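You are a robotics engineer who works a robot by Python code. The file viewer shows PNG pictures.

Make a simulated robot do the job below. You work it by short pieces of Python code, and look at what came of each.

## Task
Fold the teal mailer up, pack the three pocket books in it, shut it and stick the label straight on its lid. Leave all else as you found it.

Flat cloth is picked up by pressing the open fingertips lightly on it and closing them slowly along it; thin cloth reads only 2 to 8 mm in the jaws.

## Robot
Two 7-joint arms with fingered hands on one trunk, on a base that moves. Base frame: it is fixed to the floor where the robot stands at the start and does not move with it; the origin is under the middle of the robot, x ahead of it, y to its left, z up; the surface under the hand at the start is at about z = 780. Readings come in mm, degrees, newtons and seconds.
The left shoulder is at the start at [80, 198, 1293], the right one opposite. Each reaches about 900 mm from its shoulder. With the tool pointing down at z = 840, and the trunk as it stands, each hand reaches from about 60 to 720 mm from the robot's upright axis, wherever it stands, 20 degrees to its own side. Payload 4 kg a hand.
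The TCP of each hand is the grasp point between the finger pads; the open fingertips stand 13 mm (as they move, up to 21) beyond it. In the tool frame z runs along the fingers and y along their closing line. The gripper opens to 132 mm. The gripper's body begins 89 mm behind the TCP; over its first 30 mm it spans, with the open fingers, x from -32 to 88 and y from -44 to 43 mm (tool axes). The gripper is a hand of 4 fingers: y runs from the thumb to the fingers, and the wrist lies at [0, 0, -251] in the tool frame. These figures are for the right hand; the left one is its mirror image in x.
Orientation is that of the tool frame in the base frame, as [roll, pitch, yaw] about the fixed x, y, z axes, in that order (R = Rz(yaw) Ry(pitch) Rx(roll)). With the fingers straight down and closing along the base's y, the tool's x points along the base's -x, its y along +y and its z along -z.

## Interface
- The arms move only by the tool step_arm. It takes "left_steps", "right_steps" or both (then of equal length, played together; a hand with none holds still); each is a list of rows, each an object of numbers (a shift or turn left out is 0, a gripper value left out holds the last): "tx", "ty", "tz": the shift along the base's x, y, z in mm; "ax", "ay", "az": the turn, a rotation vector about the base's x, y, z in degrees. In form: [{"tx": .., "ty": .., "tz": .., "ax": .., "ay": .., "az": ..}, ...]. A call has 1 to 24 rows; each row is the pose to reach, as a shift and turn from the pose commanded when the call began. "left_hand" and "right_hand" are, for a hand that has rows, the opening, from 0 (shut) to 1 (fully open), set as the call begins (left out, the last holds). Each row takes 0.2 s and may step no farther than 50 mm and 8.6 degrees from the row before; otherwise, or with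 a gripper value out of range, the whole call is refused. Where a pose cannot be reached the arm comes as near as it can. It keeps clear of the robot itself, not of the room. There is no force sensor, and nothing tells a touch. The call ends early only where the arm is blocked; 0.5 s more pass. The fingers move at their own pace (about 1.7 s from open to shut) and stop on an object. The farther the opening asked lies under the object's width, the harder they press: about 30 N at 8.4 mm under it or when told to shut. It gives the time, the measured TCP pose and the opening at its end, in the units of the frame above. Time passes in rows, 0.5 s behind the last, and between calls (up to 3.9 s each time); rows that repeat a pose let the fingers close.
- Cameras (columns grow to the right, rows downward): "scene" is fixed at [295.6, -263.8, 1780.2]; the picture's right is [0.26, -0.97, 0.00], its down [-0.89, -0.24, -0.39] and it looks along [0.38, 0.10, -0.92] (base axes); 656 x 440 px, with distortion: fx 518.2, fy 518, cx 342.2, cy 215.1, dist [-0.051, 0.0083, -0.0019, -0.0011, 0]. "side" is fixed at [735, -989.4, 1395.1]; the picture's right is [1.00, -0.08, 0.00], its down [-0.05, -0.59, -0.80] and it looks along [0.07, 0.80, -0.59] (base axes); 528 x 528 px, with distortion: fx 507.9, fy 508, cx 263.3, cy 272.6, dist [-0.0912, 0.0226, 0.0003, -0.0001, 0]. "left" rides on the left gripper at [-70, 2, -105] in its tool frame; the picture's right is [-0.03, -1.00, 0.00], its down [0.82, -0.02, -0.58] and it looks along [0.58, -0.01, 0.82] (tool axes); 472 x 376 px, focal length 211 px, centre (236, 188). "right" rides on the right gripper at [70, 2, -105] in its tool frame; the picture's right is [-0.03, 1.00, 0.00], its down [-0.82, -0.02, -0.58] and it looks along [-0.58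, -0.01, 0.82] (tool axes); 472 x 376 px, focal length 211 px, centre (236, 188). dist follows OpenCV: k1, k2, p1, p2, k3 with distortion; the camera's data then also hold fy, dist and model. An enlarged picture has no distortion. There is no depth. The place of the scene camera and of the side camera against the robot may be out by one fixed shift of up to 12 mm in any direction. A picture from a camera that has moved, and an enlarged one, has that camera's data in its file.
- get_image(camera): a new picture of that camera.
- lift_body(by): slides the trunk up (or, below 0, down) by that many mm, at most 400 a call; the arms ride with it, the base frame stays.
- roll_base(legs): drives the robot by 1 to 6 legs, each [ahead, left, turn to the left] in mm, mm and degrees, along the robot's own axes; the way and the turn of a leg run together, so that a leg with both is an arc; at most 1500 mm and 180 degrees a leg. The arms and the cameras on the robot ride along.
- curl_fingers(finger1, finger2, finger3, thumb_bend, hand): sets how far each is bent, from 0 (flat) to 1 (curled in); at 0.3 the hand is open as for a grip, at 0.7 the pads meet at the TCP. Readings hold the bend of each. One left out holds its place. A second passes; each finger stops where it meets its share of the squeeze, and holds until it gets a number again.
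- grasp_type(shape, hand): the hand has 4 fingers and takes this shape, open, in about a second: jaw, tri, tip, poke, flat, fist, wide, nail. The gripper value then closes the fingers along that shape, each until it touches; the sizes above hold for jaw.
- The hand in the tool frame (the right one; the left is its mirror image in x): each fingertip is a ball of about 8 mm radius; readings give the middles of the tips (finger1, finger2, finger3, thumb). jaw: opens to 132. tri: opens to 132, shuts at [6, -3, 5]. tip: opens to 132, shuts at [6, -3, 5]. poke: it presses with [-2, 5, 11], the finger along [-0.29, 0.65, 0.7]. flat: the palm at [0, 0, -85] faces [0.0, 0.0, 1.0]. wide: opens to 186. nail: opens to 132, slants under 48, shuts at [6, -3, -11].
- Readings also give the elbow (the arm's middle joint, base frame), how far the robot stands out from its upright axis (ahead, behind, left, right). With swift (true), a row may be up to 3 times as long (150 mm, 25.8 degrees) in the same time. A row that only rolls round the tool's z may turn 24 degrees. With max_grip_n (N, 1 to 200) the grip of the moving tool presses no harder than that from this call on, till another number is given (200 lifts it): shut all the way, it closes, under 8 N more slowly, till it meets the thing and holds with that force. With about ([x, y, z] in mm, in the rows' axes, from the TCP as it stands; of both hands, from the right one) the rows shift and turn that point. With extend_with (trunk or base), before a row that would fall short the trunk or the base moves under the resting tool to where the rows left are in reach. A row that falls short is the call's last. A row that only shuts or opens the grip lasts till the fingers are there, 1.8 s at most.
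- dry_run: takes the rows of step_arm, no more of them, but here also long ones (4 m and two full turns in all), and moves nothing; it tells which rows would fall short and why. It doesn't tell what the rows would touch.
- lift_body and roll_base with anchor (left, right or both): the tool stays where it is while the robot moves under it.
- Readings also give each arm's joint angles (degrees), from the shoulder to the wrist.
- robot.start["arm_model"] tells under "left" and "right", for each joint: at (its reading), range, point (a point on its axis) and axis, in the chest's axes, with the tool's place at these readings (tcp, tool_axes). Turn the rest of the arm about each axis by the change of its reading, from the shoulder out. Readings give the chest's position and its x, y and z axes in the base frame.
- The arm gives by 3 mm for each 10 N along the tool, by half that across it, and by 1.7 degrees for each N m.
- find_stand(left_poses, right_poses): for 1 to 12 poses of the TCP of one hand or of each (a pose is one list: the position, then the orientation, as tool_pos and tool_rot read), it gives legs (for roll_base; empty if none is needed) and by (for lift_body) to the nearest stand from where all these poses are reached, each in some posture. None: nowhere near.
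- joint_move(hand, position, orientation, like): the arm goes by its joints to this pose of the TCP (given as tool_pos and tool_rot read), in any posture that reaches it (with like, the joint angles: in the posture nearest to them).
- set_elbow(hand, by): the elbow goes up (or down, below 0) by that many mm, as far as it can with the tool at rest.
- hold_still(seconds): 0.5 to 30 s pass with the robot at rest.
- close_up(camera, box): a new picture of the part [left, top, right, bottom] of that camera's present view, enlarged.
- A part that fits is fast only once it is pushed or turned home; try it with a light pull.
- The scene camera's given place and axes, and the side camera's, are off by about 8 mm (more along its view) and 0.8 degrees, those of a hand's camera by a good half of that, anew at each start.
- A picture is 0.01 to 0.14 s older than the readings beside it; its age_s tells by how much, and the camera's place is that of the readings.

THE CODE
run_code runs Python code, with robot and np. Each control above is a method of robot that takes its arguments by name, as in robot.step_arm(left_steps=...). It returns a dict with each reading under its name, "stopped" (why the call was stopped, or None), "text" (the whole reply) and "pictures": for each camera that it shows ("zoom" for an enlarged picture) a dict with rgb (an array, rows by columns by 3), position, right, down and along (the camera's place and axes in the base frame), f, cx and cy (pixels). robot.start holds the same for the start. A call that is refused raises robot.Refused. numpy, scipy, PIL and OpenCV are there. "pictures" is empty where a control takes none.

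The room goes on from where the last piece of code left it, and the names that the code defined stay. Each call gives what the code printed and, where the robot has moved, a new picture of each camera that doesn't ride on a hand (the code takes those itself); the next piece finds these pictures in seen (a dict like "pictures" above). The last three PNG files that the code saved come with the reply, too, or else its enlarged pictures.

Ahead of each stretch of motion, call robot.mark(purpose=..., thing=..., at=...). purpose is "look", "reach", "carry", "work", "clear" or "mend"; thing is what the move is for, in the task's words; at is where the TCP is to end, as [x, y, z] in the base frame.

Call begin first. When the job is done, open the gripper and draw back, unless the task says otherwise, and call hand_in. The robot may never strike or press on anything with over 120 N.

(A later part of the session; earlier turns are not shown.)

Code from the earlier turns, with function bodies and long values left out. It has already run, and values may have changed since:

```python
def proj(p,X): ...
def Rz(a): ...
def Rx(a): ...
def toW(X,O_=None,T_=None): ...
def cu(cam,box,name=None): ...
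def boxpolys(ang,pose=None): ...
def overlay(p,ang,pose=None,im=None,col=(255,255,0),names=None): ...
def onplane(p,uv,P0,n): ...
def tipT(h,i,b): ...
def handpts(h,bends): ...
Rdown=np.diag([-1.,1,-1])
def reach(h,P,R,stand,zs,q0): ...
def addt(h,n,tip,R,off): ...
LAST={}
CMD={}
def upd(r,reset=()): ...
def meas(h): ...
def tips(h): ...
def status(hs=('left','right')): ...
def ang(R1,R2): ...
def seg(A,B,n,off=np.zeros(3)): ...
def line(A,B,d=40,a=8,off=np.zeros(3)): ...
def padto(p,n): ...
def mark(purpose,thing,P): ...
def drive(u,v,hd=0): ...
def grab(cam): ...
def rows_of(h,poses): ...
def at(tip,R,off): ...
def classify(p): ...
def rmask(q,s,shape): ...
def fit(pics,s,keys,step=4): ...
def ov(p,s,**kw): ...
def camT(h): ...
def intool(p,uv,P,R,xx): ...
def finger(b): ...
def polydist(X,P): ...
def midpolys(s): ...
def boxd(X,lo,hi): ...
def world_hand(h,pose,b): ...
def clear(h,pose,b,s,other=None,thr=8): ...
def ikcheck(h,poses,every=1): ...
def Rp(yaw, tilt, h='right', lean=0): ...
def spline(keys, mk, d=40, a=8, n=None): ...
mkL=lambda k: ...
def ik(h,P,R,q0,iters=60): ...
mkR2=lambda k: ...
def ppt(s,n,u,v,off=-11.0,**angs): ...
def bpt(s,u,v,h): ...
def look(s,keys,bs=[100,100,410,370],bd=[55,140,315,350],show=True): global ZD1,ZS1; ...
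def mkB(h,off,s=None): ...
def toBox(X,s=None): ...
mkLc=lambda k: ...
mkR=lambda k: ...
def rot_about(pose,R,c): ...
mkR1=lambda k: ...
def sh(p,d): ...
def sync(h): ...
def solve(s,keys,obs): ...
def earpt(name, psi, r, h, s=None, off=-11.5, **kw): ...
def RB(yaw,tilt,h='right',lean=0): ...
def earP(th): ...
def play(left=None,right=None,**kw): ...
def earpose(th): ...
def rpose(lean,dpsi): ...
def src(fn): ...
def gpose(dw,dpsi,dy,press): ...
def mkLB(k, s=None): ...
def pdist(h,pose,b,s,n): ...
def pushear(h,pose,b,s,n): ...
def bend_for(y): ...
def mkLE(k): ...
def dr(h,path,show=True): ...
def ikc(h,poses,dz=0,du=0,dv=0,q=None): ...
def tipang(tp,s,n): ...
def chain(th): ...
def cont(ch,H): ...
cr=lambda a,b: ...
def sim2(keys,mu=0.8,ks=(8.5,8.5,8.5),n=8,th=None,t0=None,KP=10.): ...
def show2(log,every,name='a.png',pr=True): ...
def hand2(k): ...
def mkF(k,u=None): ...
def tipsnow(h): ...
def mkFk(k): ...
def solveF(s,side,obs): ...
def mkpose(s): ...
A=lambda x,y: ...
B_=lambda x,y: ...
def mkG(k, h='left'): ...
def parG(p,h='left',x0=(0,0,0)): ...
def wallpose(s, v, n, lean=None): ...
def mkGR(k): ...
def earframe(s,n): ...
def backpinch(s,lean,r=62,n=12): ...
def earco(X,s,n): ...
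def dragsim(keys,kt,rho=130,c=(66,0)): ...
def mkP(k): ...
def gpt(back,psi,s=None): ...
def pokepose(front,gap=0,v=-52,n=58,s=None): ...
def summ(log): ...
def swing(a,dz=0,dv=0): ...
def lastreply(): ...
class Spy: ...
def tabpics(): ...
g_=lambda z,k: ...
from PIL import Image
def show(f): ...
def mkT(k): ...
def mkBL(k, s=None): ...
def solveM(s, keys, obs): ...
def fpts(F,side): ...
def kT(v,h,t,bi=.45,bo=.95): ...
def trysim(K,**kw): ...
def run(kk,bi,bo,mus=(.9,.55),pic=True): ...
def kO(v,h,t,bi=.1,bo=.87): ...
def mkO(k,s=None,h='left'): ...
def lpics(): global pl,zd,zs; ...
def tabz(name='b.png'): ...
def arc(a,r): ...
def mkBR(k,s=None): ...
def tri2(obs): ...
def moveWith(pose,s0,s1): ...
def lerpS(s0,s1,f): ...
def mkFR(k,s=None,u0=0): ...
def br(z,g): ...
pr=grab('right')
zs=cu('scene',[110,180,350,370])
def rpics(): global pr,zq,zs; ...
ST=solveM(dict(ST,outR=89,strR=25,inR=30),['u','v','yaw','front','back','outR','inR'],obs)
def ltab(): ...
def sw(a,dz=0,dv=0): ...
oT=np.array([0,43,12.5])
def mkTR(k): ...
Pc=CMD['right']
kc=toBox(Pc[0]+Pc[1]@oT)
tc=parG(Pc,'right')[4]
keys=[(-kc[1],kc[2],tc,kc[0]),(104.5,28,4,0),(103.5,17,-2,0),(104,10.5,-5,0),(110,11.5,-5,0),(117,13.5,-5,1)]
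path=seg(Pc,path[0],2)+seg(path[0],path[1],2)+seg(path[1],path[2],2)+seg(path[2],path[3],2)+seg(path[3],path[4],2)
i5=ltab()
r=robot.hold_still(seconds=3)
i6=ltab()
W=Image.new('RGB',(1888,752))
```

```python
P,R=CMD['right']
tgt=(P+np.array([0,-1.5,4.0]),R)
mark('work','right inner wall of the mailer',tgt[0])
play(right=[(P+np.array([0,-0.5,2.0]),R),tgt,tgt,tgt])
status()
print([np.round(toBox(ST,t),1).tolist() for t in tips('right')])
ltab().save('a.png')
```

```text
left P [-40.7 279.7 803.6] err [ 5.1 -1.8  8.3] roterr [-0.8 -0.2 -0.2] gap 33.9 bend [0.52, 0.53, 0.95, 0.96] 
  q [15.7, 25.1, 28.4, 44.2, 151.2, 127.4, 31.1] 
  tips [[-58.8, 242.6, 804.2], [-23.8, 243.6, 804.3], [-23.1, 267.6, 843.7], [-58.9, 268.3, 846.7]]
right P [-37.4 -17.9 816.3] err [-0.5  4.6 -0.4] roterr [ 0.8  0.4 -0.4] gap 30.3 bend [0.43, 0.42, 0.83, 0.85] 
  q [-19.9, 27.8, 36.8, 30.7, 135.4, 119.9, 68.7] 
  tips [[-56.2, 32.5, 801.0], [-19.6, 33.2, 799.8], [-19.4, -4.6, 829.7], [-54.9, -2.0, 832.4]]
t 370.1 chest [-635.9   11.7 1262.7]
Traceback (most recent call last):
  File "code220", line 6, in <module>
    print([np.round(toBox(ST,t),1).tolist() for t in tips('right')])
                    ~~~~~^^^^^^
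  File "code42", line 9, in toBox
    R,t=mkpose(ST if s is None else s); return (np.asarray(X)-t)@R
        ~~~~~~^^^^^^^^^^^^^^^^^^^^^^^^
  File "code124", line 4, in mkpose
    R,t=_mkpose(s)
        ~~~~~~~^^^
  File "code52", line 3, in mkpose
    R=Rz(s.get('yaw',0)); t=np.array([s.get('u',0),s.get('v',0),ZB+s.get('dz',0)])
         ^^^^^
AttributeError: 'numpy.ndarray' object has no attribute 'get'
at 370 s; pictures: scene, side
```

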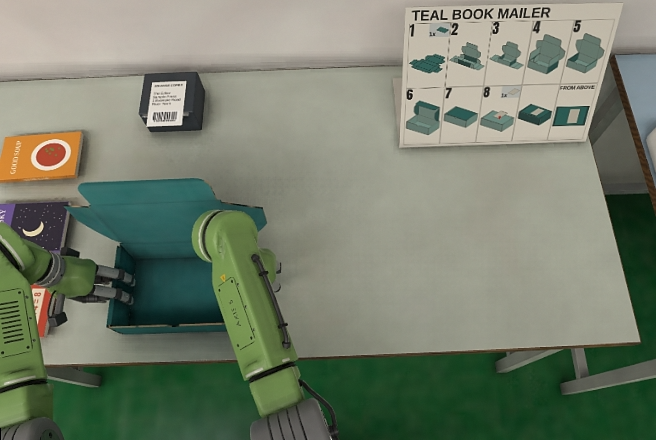

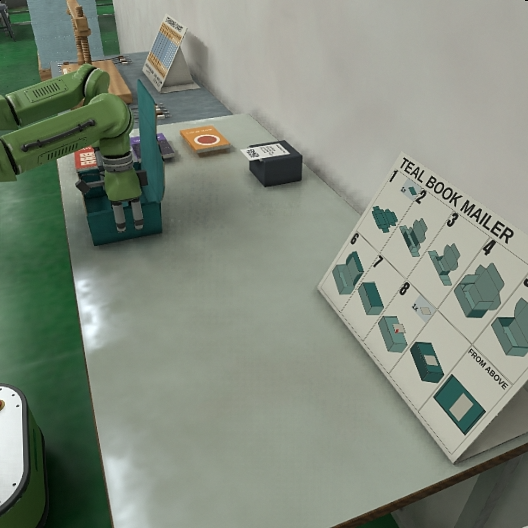

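```python
print([np.round(toBox(t),1).tolist() for t in tips('right')])
print([np.round(toBox(t),1).tolist() for t in tips('left')])
ltab().save('a.png')
```

```text
[[-18.0, -105.1, 18.0], [18.6, -104.6, 16.8], [18.6, -142.4, 46.7], [-16.9, -139.6, 49.4]]
[[-19.6, 105.0, 21.2], [15.4, 105.8, 21.3], [16.3, 129.8, 60.7], [-19.5, 130.7, 63.7]]
at 370 s; pictures: a.png
```

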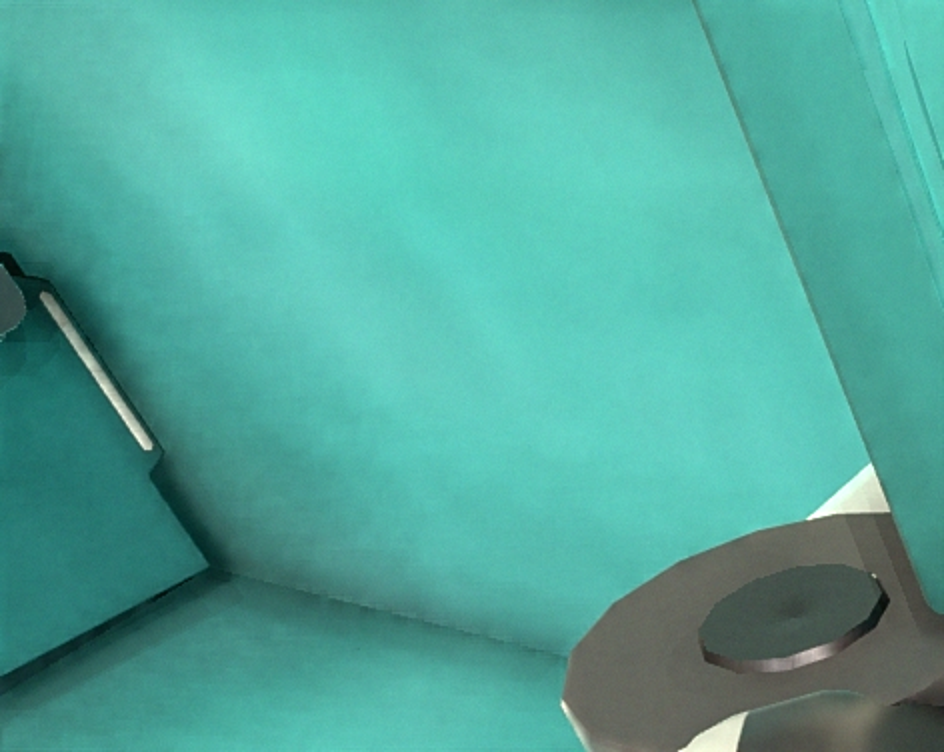

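```python
P,R=CMD['right']
tgt=(P+np.array([0,-3.0,1.0]),R)
mark('work','right inner wall of the mailer',tgt[0])
play(right=[(P+np.array([0,-1.5,0.7]),R),tgt,tgt])
status()
print([np.round(toBox(t),1).tolist() for t in tips('right')])
print([np.round(toBox(t),1).tolist() for t in tips('left')])
ltab().save('a.png')
```

```text
left P [-41.2 279.4 803.8] err [ 4.6 -2.1  8.5] roterr [-0.7 -0.1 -0.2] gap 33.9 bend [0.52, 0.53, 0.95, 0.96] 
  q [15.6, 25.0, 28.6, 44.3, 151.1, 127.6, 31.2] 
  tips [[-60.5, 241.9, 804.5], [-24.3, 243.2, 804.4], [-23.5, 267.2, 843.9], [-59.3, 267.9, 846.9]]
right P [-38.2 -19.6 817.3] err [-1.4  5.9 -0.4] roterr [ 0.6  0.4 -0.2] gap 30.5 bend [0.42, 0.41, 0.83, 0.88] 
  q [-19.8, 27.4, 37.4, 30.8, 134.9, 120.3, 68.1] 
  tips [[-56.8, 31.3, 802.6], [-20.6, 31.5, 800.6], [-20.3, -6.2, 830.7], [-55.8, -3.7, 833.3]]
t 370.8 chest [-635.5   11.9 1262.7]
[[-18.7, -106.3, 19.6], [17.5, -106.3, 17.6], [17.7, -144.0, 47.7], [-17.8, -141.3, 50.3]]
[[-21.2, 104.3, 21.5], [14.9, 105.4, 21.4], [15.8, 129.4, 60.9], [-20.0, 130.3, 63.9]]
at 371 s; pictures: scene, side, a.png
```

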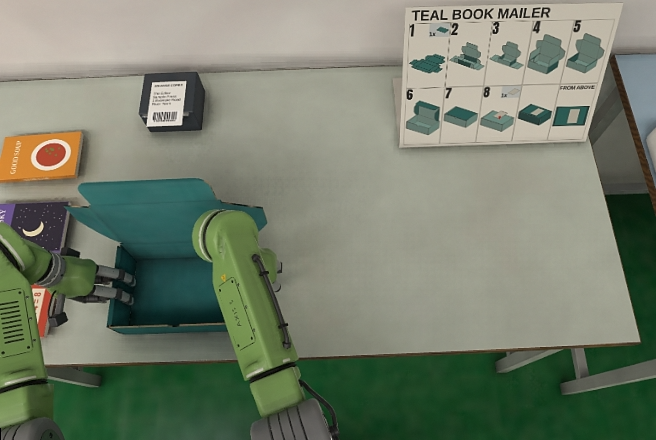

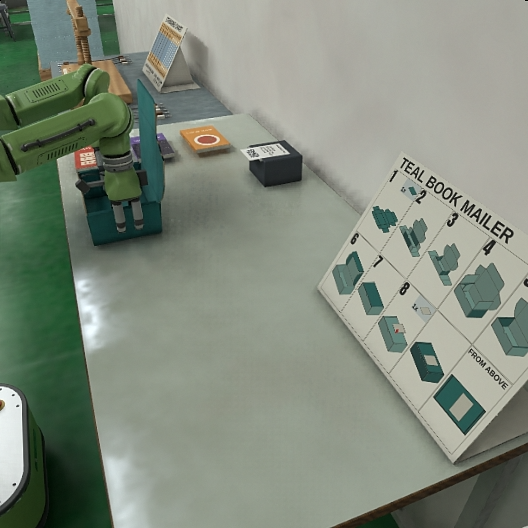

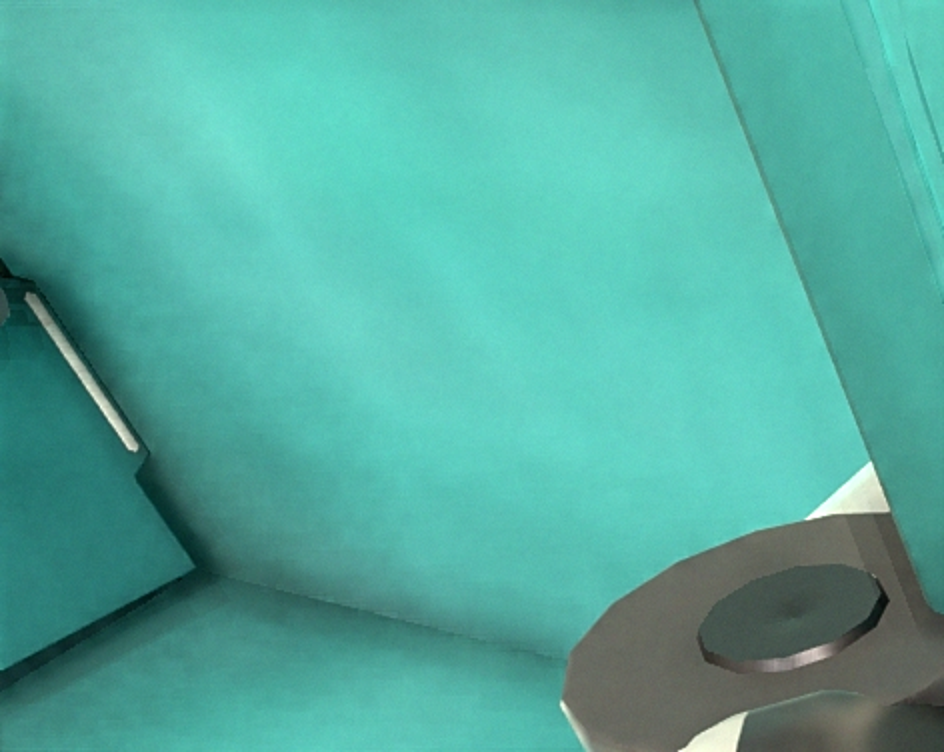

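```python
z=cu('left',[0,146,60,206]); br(z,3.0).resize((1416,1128) if z['rgb'].shape[1]==472 else (1128,1128),Image.BICUBIC).save('a.png')
print(z['rgb'].shape)
for q in [(76.5,-117,0),(76.5,-113.7,0),(76.5,-110,0),(76.5,-100,0),(76.5,-117,20),(55,-113.7,0),(55,-110,0),(27,-113.7,0),(55,-113.7,3)]:
    print(q,np.round(np.array(proj(z,bpt(ST,*q)))*3,0))
show(proj)
```

```text
(376, 472, 3)
(76.5, -117, 0) [-30000. -30000.]
(76.5, -113.7, 0) [-30000. -30000.]
(76.5, -110, 0) [-30000. -30000.]
(76.5, -100, 0) [-30000. -30000.]
(76.5, -117, 20) [-30000. -30000.]
(55, -113.7, 0) [-30000. -30000.]
(55, -110, 0) [-30000. -30000.]
(27, -113.7, 0) [-30000. -30000.]
(55, -113.7, 3) [-30000. -30000.]
RESUME np asarray + NULL|self X float CALL X, X shape None -1 BINARY_SLICE sh X reshape + NULL|self -1 3 CALL p 'position' BINARY_SUBSCR - Rof + NULL p CALL T @ Xc Kof + NULL p CALL UNPACK_SEQUENCE K, d Xc None None BUILD_SLICE 0 BUILD_TUPLE BINARY_SUBSCR Xc None None BUILD_SLICE 2 BUILD_TUPLE BINARY_SUBSCR / x, Xc None None BUILD_SLICE 1 BUILD_TUPLE BINARY_SUBSCR Xc None None BUILD_SLICE 2 BUILD_TUPLE BINARY_SUBSCR / y, x x * y, y * + r2 1 d 0 BINARY_SUBSCR r2 * + d 1 BINARY_SUBSCR r2 2 ** * + d 4 BINARY_SUBSCR r2 3 ** * + k x, k * 2 d 2 BINARY_SUBSCR * x * y * + d 3 BINARY_SUBSCR r2 2 x * x * + * + xd, y k * d 2 BINARY_SUBSCR r2 2 y * y * + * + 2 d 3 BINARY_SUBSCR * x * y * + yd np stack + NULL|self K (0, 0 BINARY_SUBSCR xd * K (0, 2 BINARY_SUBSCR + K (1, 1 BINARY_SUBSCR yd * K (1, 2 BINARY_SUBSCR + BUILD_LIST -1 CALL uv -10000.0 uv, Xc None None BUILD_SLICE 2 BUILD_TUPLE BINARY_SUBSCR 0 <= STORE_SUBSCR uv reshape + NULL|self sh (2, + CALL RETURN_VALUE
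at 371 s; pictures: a.png
```

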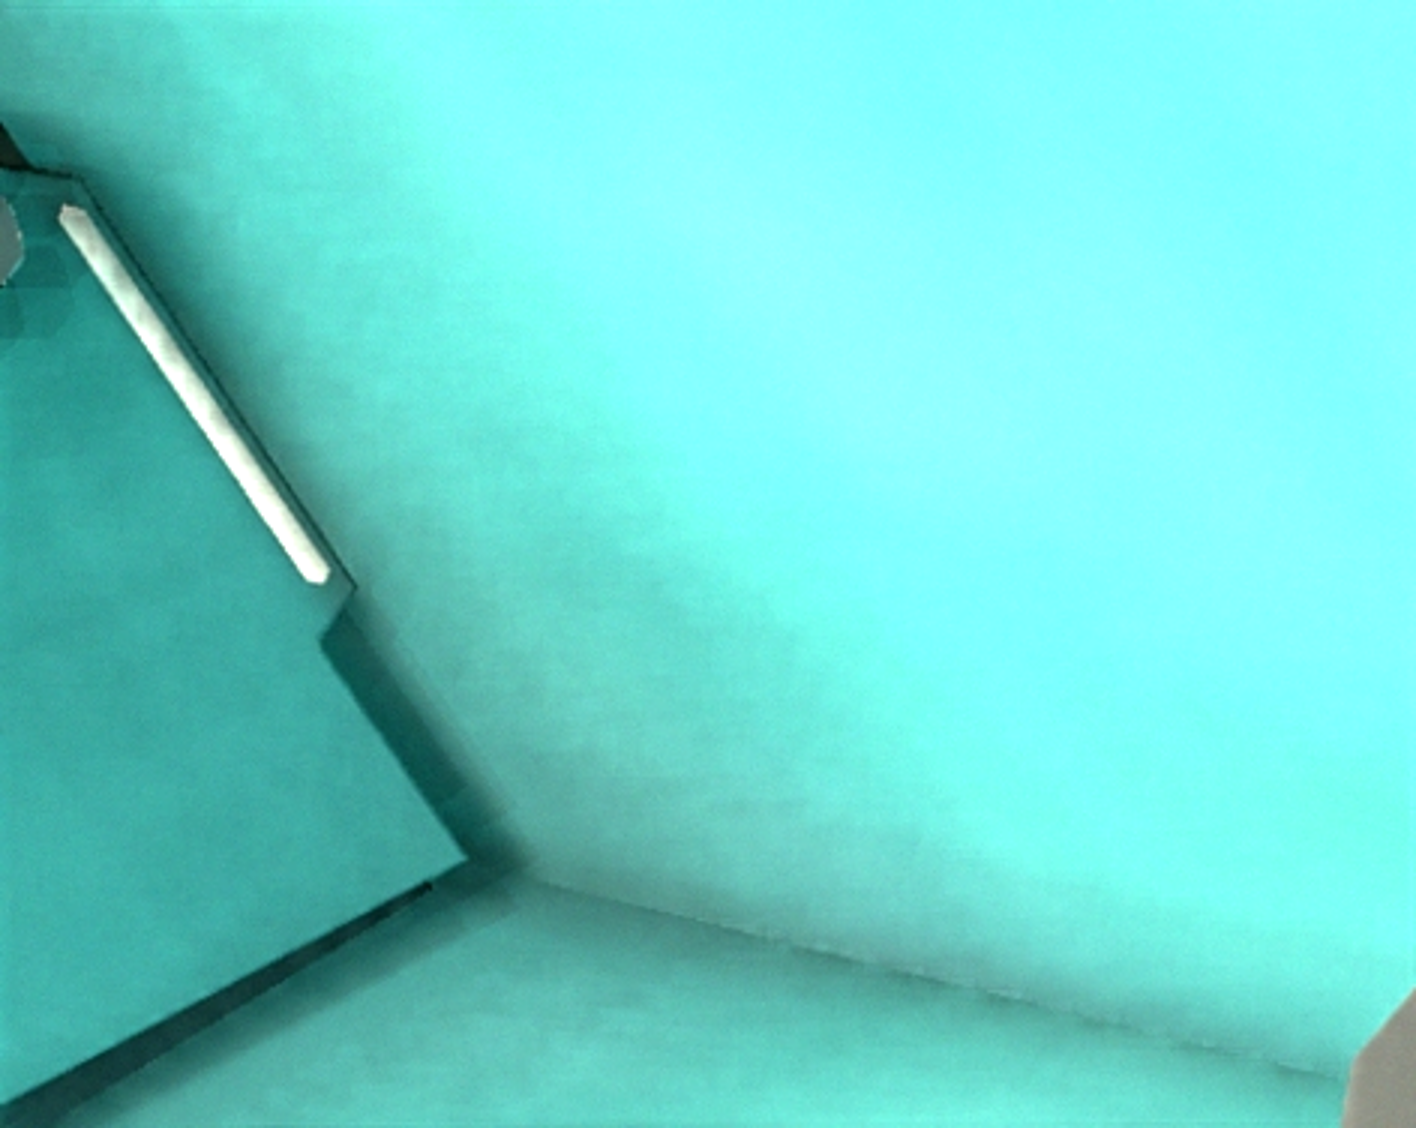

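```python
def pj(z,q,k=3): return np.round(np.array(proj(z,toW(bpt(ST,*q))))*k,0)
for q in [(76.5,-117,0),(76.5,-113.7,0),(76.5,-110,0),(76.5,-100,0),(76.5,-50,0),(76.5,-117,20),(55,-113.7,0),(55,-110,0),(27,-113.7,0),(55,-113.7,3)]:
    print(q,pj(z,q))
im=z['rgb'].astype(float)
g=np.clip((im/im.max())**0.5*300,0,255).astype('uint8')
Image.fromarray(g[20:320,0:200]).resize((1000,1500),Image.BICUBIC).save('a.png')
```

```text
(76.5, -117, 0) [556. 855.]
(76.5, -113.7, 0) [595. 864.]
(76.5, -110, 0) [638. 875.]
(76.5, -100, 0) [758. 904.]
(76.5, -50, 0) [1393. 1057.]
(76.5, -117, 20) [ 194. 1047.]
(55, -113.7, 0) [395. 570.]
(55, -110, 0) [440. 580.]
(27, -113.7, 0) [101. 137.]
(55, -113.7, 3) [339. 596.]
at 371 s; pictures: a.png
```

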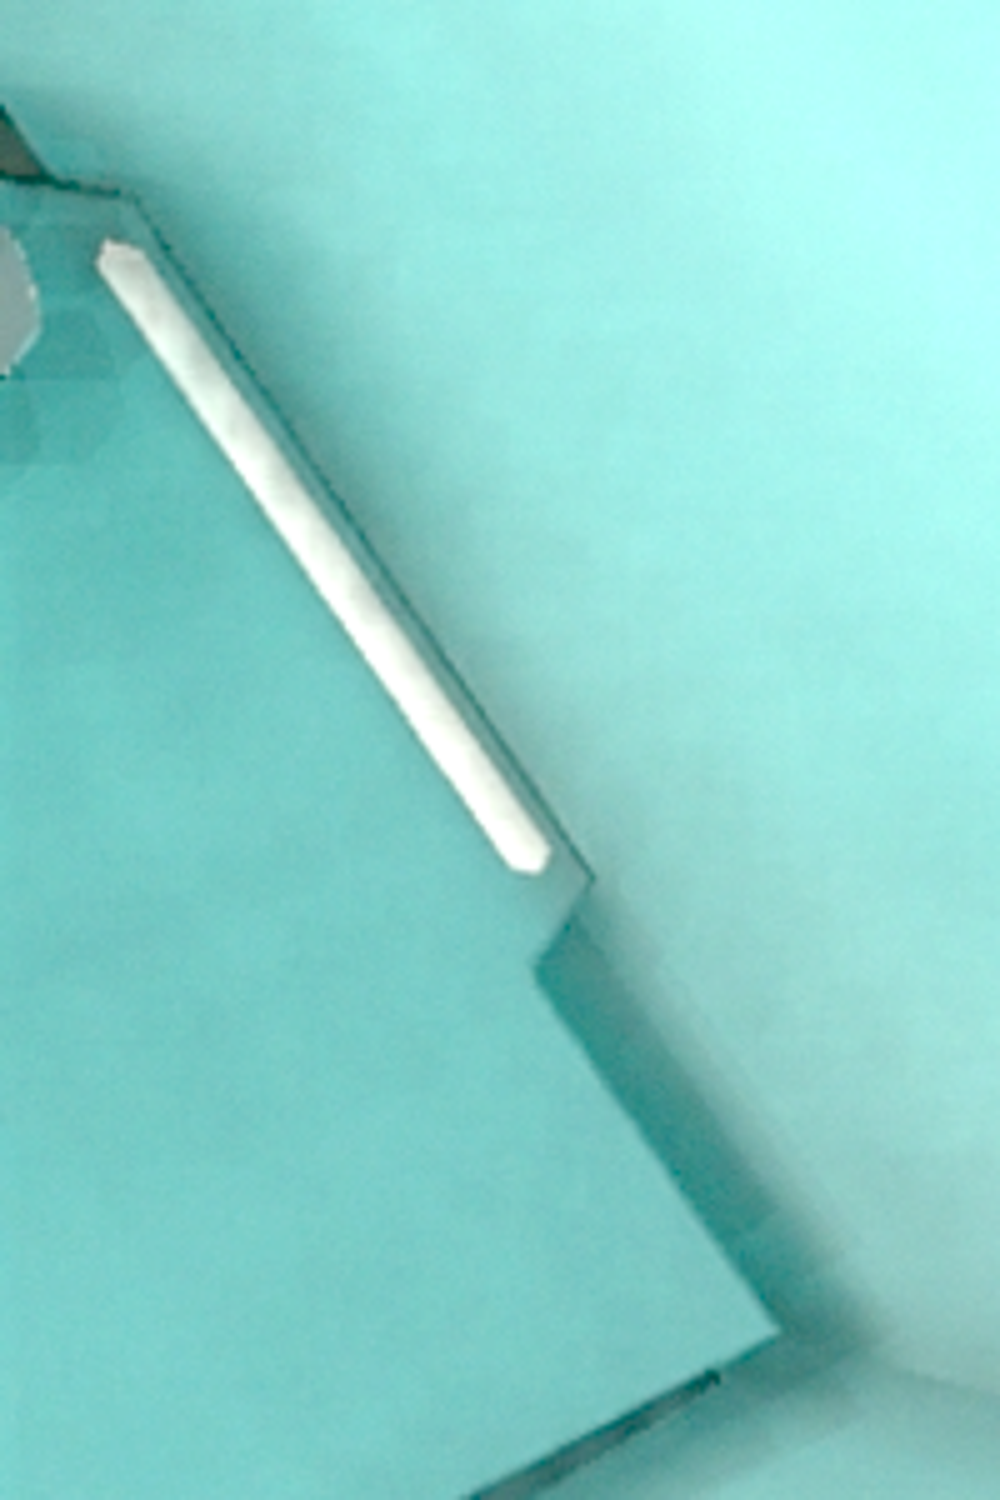

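```python
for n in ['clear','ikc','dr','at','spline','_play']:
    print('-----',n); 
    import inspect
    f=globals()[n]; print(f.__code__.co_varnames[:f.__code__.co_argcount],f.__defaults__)
def mkT2(k):
    # k: box v (positive number), h, tilt, u, tip y, tip z
    R=Rz(ST['yaw'])@Rx(k[2])@Rdown
    return at(bpt(ST,k[3],-k[0],k[1]),R,np.array([0,k[4],k[5]]))
print(CMD['right'][0], mkT2((112,18.5,-5,1,53,12))[0])
for t in (-15,-20,-25):
    p=mkT2((99,12,t,0,8,0))
    print(t,p[0].round(1)); print(dr('right',[p]))
    try: print(clear('right',p,[.7,.7,.3,.3],ST,other=(meas('left'),[.53,.53,.95,.95])))
    except Exception as e: print('err',e)
print(ST)
```

```text
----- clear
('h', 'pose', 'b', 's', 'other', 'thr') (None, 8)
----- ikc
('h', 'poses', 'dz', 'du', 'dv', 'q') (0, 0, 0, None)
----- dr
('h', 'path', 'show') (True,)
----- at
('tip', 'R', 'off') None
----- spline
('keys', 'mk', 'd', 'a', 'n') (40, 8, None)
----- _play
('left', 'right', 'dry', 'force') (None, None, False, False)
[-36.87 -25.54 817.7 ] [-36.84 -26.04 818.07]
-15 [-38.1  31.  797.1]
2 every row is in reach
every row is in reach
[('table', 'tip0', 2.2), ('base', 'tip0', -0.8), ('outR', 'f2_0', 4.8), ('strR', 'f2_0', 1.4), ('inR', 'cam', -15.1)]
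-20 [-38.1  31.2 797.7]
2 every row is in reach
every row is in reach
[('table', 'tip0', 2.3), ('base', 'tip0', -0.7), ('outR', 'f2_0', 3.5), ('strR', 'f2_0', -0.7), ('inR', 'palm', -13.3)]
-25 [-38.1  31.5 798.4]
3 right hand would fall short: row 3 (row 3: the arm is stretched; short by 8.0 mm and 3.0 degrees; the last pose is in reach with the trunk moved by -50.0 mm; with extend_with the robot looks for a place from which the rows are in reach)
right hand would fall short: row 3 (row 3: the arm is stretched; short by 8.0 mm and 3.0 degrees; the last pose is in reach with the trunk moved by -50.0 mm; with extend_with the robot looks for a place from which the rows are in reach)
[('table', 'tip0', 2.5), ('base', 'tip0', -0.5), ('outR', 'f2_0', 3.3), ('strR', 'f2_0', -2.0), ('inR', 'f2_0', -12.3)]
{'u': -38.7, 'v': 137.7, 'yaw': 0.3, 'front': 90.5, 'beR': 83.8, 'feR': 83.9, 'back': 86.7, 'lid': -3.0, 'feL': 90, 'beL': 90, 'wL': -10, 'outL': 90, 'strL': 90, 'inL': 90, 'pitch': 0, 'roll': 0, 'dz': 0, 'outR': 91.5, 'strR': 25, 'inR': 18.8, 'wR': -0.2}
at 371 s; pictures: scene, side
```

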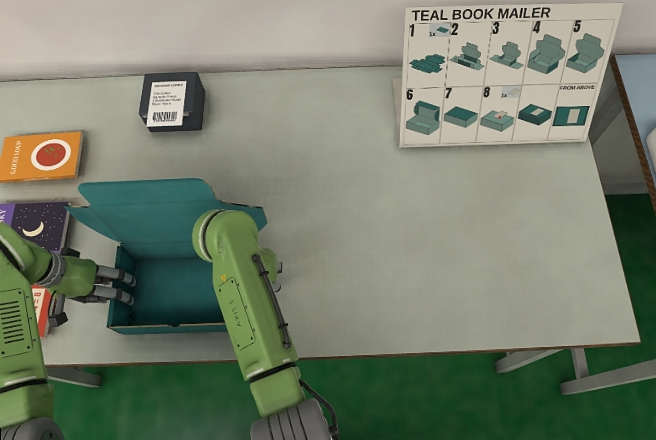

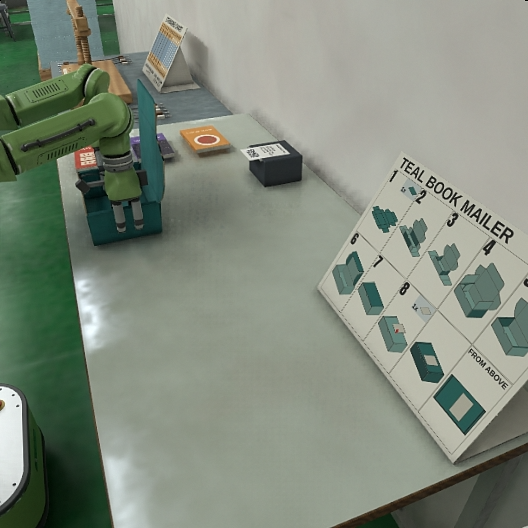

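```python
ST.update(outR=90,strR=65,inR=112)
def slotpic(name='a.png'):
    z=cu('left',[0,146,60,206]); im=z['rgb'].astype(float)
    g=np.clip((im/im.max())**0.5*300,0,255).astype('uint8')
    Image.fromarray(g).resize((1416,1128),Image.BICUBIC).save(name); return z
def tb():
    print('R',[np.round(toBox(t),1).tolist() for t in tips('right')], np.round(LAST['right_fingertips'],0).tolist())
    print('L',[np.round(toBox(t),1).tolist() for t in tips('left')])
keys=[(110,17.5,-6,0.5,45,12),(108.5,16.5,-7,0,37,12),(107.5,16,-8,0,30,11),(107.5,16,-9,0,25,10)]
path=[mkT2(k) for k in keys]
print([p[0].round(1).tolist() for p in path])
mark('work','right inner wall of the mailer',path[-1][0])
play(right=path+[path[-1]])
status(); tb(); z=slotpic()
```

```text
[[-37.4, -15.8, 817.1], [-37.9, -6.1, 815.9], [-38.0, 2.0, 814.1], [-38.0, 7.1, 812.8]]
left P [-41.9 282.8 805.2] err [4.  1.3 9.9] roterr [-1.1 -0.2 -0.3] gap 33.9 bend [0.54, 0.54, 0.95, 0.97] 
  q [16.4, 25.6, 28.1, 43.7, 151.6, 127.3, 30.4] 
  tips [[-60.2, 248.6, 805.3], [-24.8, 248.7, 805.4], [-23.6, 274.1, 844.6], [-60.3, 271.8, 848.9]]
right P [-35.    1.7 814.2] err [ 3.1 -5.3  1.4] roterr [ 0.7  0.4 -0.2] gap 26.4 bend [0.49, 0.47, 0.82, 0.8] 
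  q [-23.5, 34.5, 30.9, 27.0, 132.6, 118.1, 72.9] 
  tips [[-53.6, 39.6, 796.8], [-17.0, 41.0, 794.3], [-17.0, 14.3, 825.0], [-53.1, 13.5, 828.8]]
t 372.3 chest [-636.2    9.  1263.3]
R [[-15.5, -98.0, 13.8], [21.2, -96.8, 11.3], [21.0, -123.5, 42.0], [-15.0, -124.1, 45.8]] [[18.0, 40.0, 12.0], [-18.0, 42.0, 14.0], [-18.0, 11.0, -13.0], [18.0, 10.0, -16.0]]
L [[-20.9, 111.0, 22.3], [14.5, 110.9, 22.4], [15.8, 136.4, 61.6], [-20.9, 134.2, 65.9]]
at 372 s; pictures: scene, side, a.png
```

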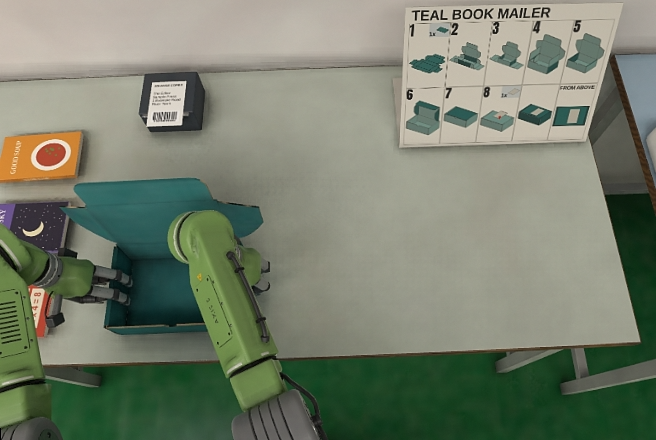

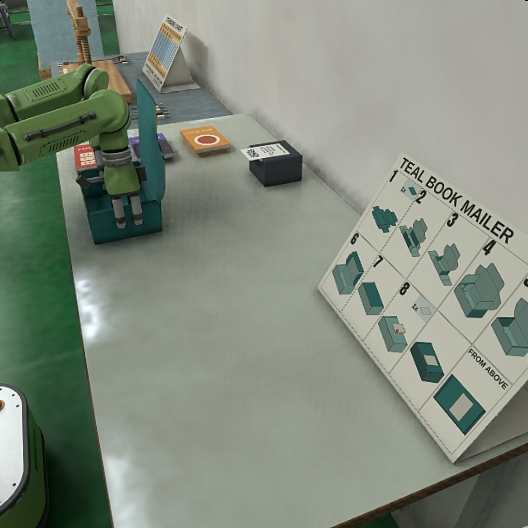

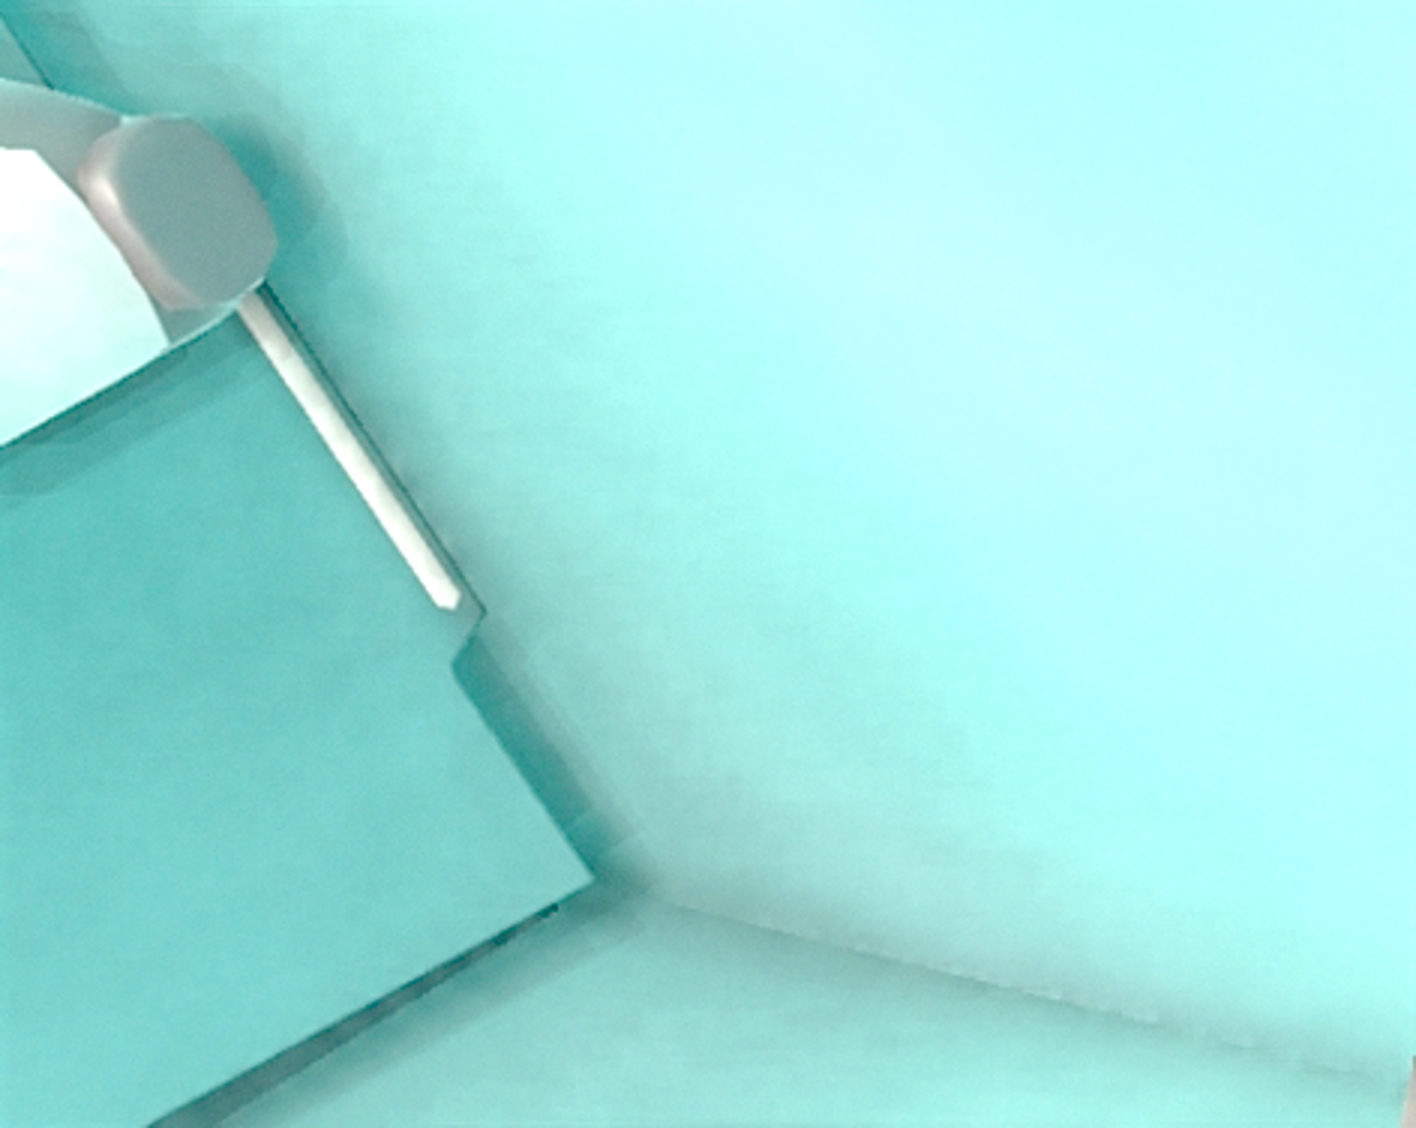

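```python
P,R=CMD['right']
mark('work','right inner wall of the mailer',P+np.array([0,30,2]))
upd(robot.curl_fingers(finger1=.44,finger2=.44,finger3=.25,thumb_bend=.25,hand='right'))
status(); tb()
```

```text
left P [-41.8 282.7 805.1] err [4.  1.2 9.8] roterr [-1.3 -0.1 -0.5] gap 33.9 bend [0.54, 0.54, 0.95, 0.97] 
  q [16.2, 25.4, 28.3, 43.8, 151.4, 127.5, 30.3] 
  tips [[-60.2, 248.6, 805.3], [-24.8, 248.5, 805.4], [-23.5, 274.1, 844.5], [-60.2, 271.9, 848.8]]
right P [-37.5   8.1 812.4] err [ 0.5  1.  -0.4] roterr [ 0.3  0.5 -0.4] gap 100.8 bend [0.45, 0.47, 0.33, 0.35] 
  q [-24.0, 35.1, 30.1, 26.7, 132.6, 117.9, 73.8] 
  tips [[-55.4, 55.4, 797.5], [-19.6, 51.4, 795.8], [-20.3, -61.2, 817.4], [-55.5, -58.8, 816.6]]
t 374.3 chest [-635.2   10.5 1262.6]
R [[-17.2, -82.2, 14.5], [18.7, -86.4, 12.8], [17.3, -199.0, 34.4], [-17.8, -196.4, 33.6]] [[18.0, 49.0, 8.0], [-18.0, 45.0, 10.0], [-17.0, -69.0, 5.0], [18.0, -67.0, 6.0]]
L [[-21.0, 111.0, 22.3], [14.4, 110.8, 22.4], [15.9, 136.3, 61.5], [-20.8, 134.3, 65.8]]
at 374 s; pictures: scene, side
```

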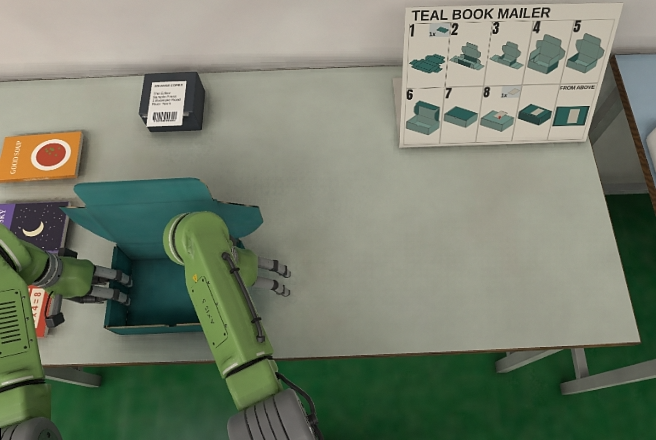

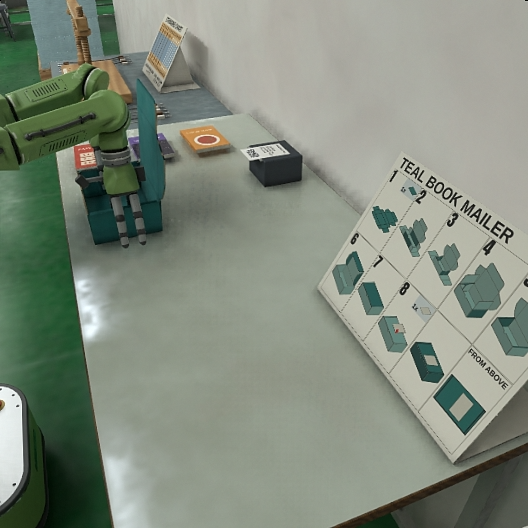

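```python
z=slotpic('a.png'); pr=grab('right'); br(pr,1.5).resize((1416,1128)).save('b.png')
zs=cu('scene',[100,215,310,360]); br(zs,1.8).resize((1312,880)).save('c.png')
```

```text
at 374 s; pictures: a.png, b.png, c.png
```

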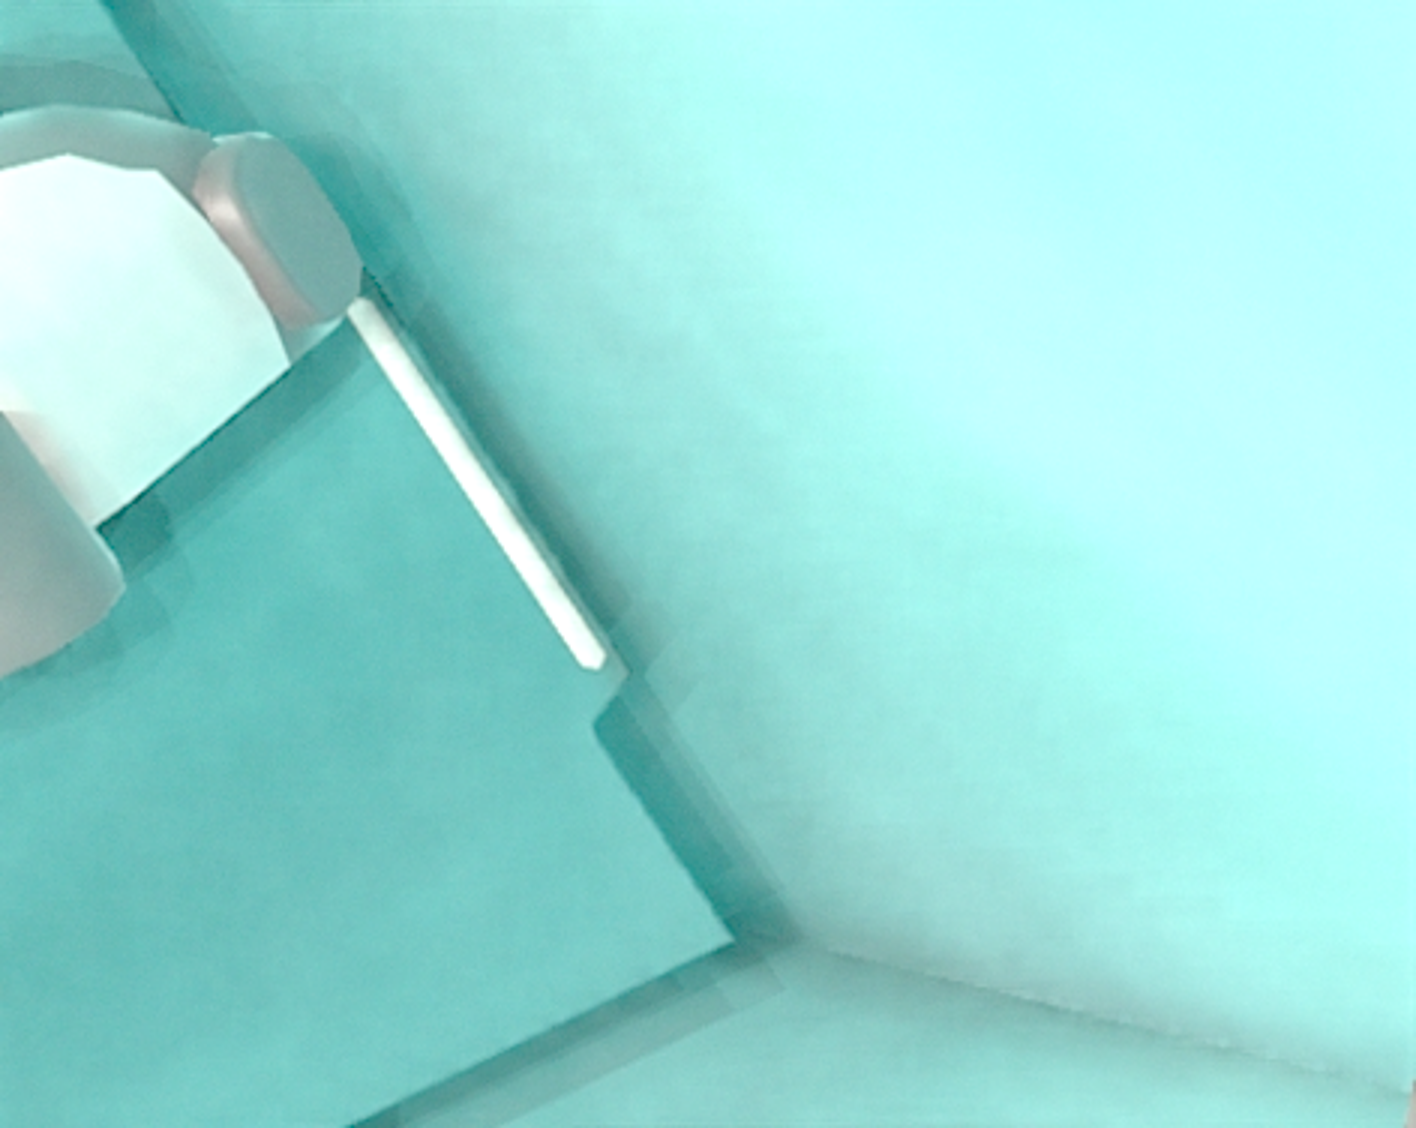

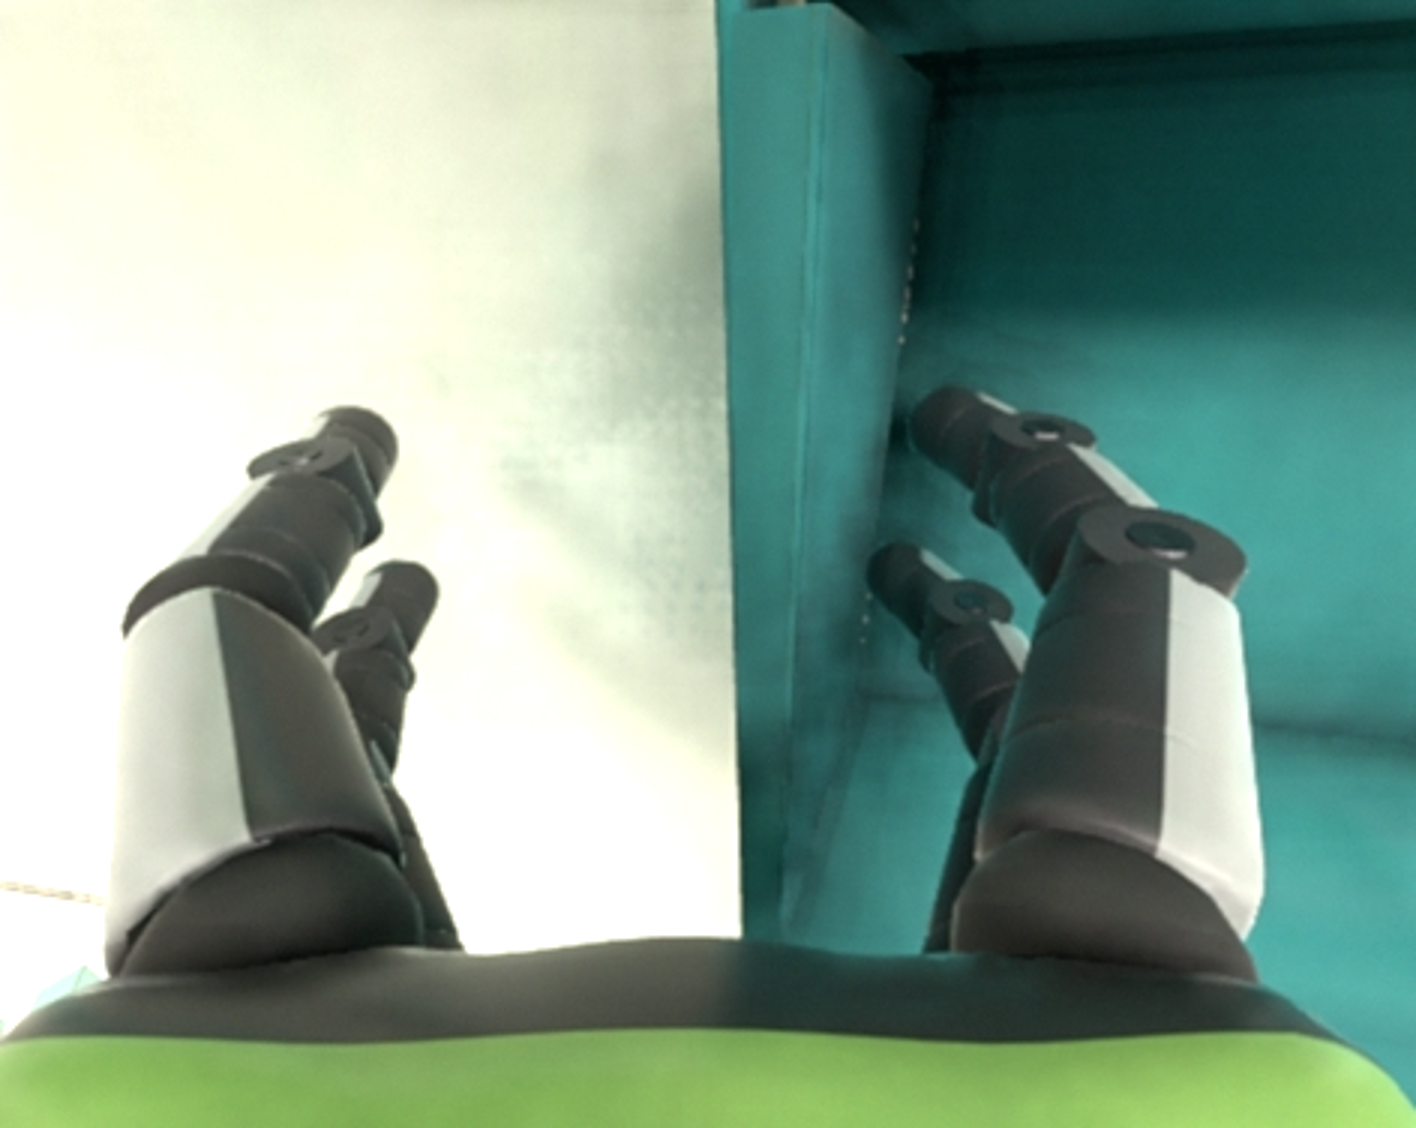

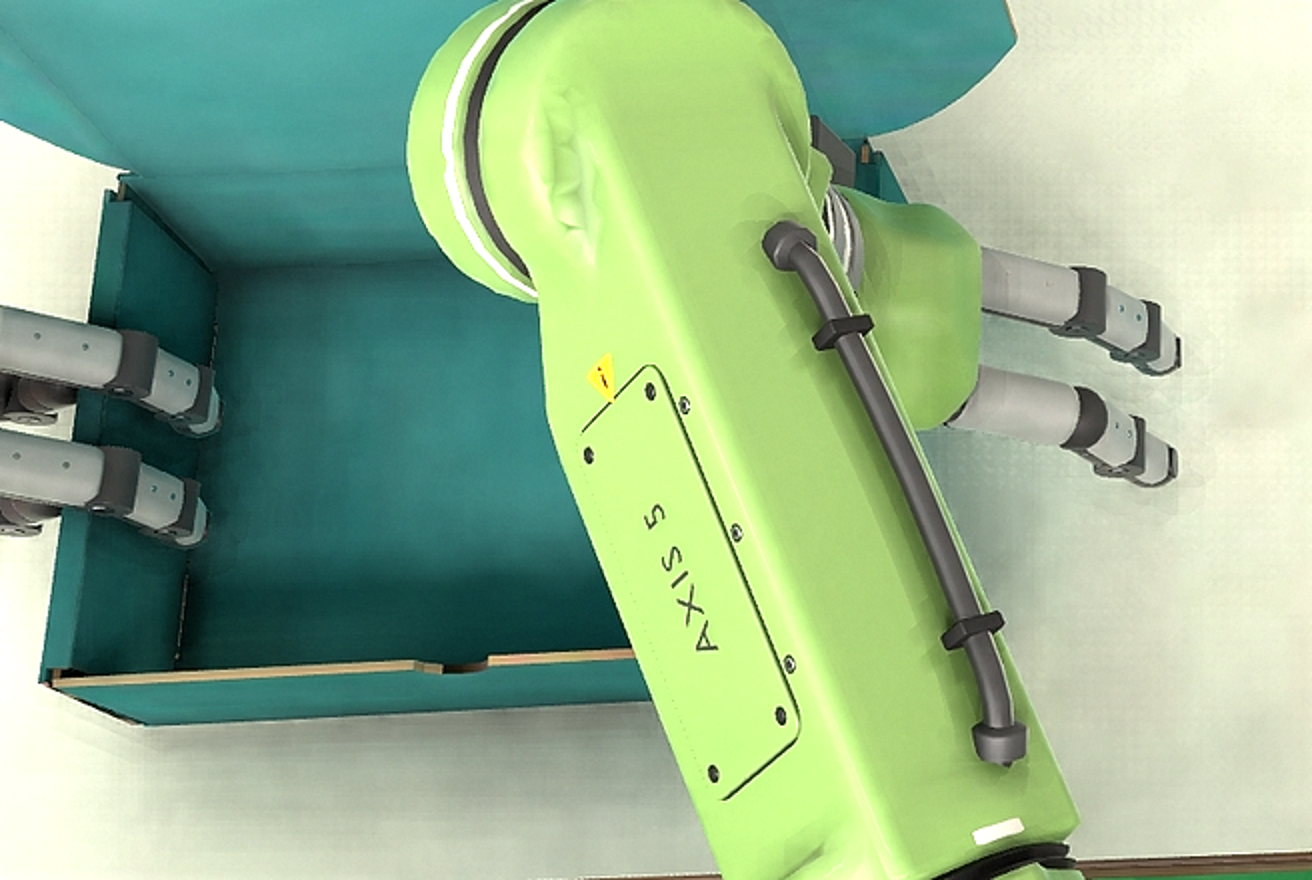

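```python
mark('work','right inner wall of the mailer',CMD['right'][0])
upd(robot.curl_fingers(finger1=.74,finger2=.74,hand='right'))
status(); tb(); z=slotpic()
```

```text
left P [-41.2 281.6 803.8] err [4.7 0.2 8.5] roterr [-1.2 -0.1 -0.5] gap 34.1 bend [0.53, 0.54, 0.95, 0.97] 
  q [15.9, 25.1, 28.5, 44.1, 151.3, 127.6, 30.6] 
  tips [[-60.1, 246.9, 804.0], [-23.6, 247.3, 804.3], [-22.9, 273.0, 843.2], [-59.6, 270.8, 847.5]]
right P [-36.1   9.6 811.1] err [ 1.9  2.6 -1.7] roterr [ 0.6  0.6 -0.5] gap 96.3 bend [0.57, 0.56, 0.26, 0.3] 
  q [-24.2, 35.2, 29.9, 26.7, 132.8, 117.8, 74.2] 
  tips [[-54.3, 36.7, 798.7], [-18.5, 38.5, 798.2], [-18.0, -68.7, 819.2], [-54.8, -71.9, 821.0]]
t 375.6 chest [-634.9   10.8 1262.6]
R [[-16.1, -101.0, 15.7], [19.7, -99.3, 15.2], [19.6, -206.5, 36.2], [-17.2, -209.5, 38.0]] [[18.0, 28.0, 8.0], [-18.0, 30.0, 8.0], [-18.0, -79.0, 3.0], [18.0, -82.0, 2.0]]
L [[-20.9, 109.4, 21.0], [15.7, 109.5, 21.3], [16.5, 135.2, 60.2], [-20.2, 133.2, 64.5]]
at 376 s; pictures: scene, side, a.png
```

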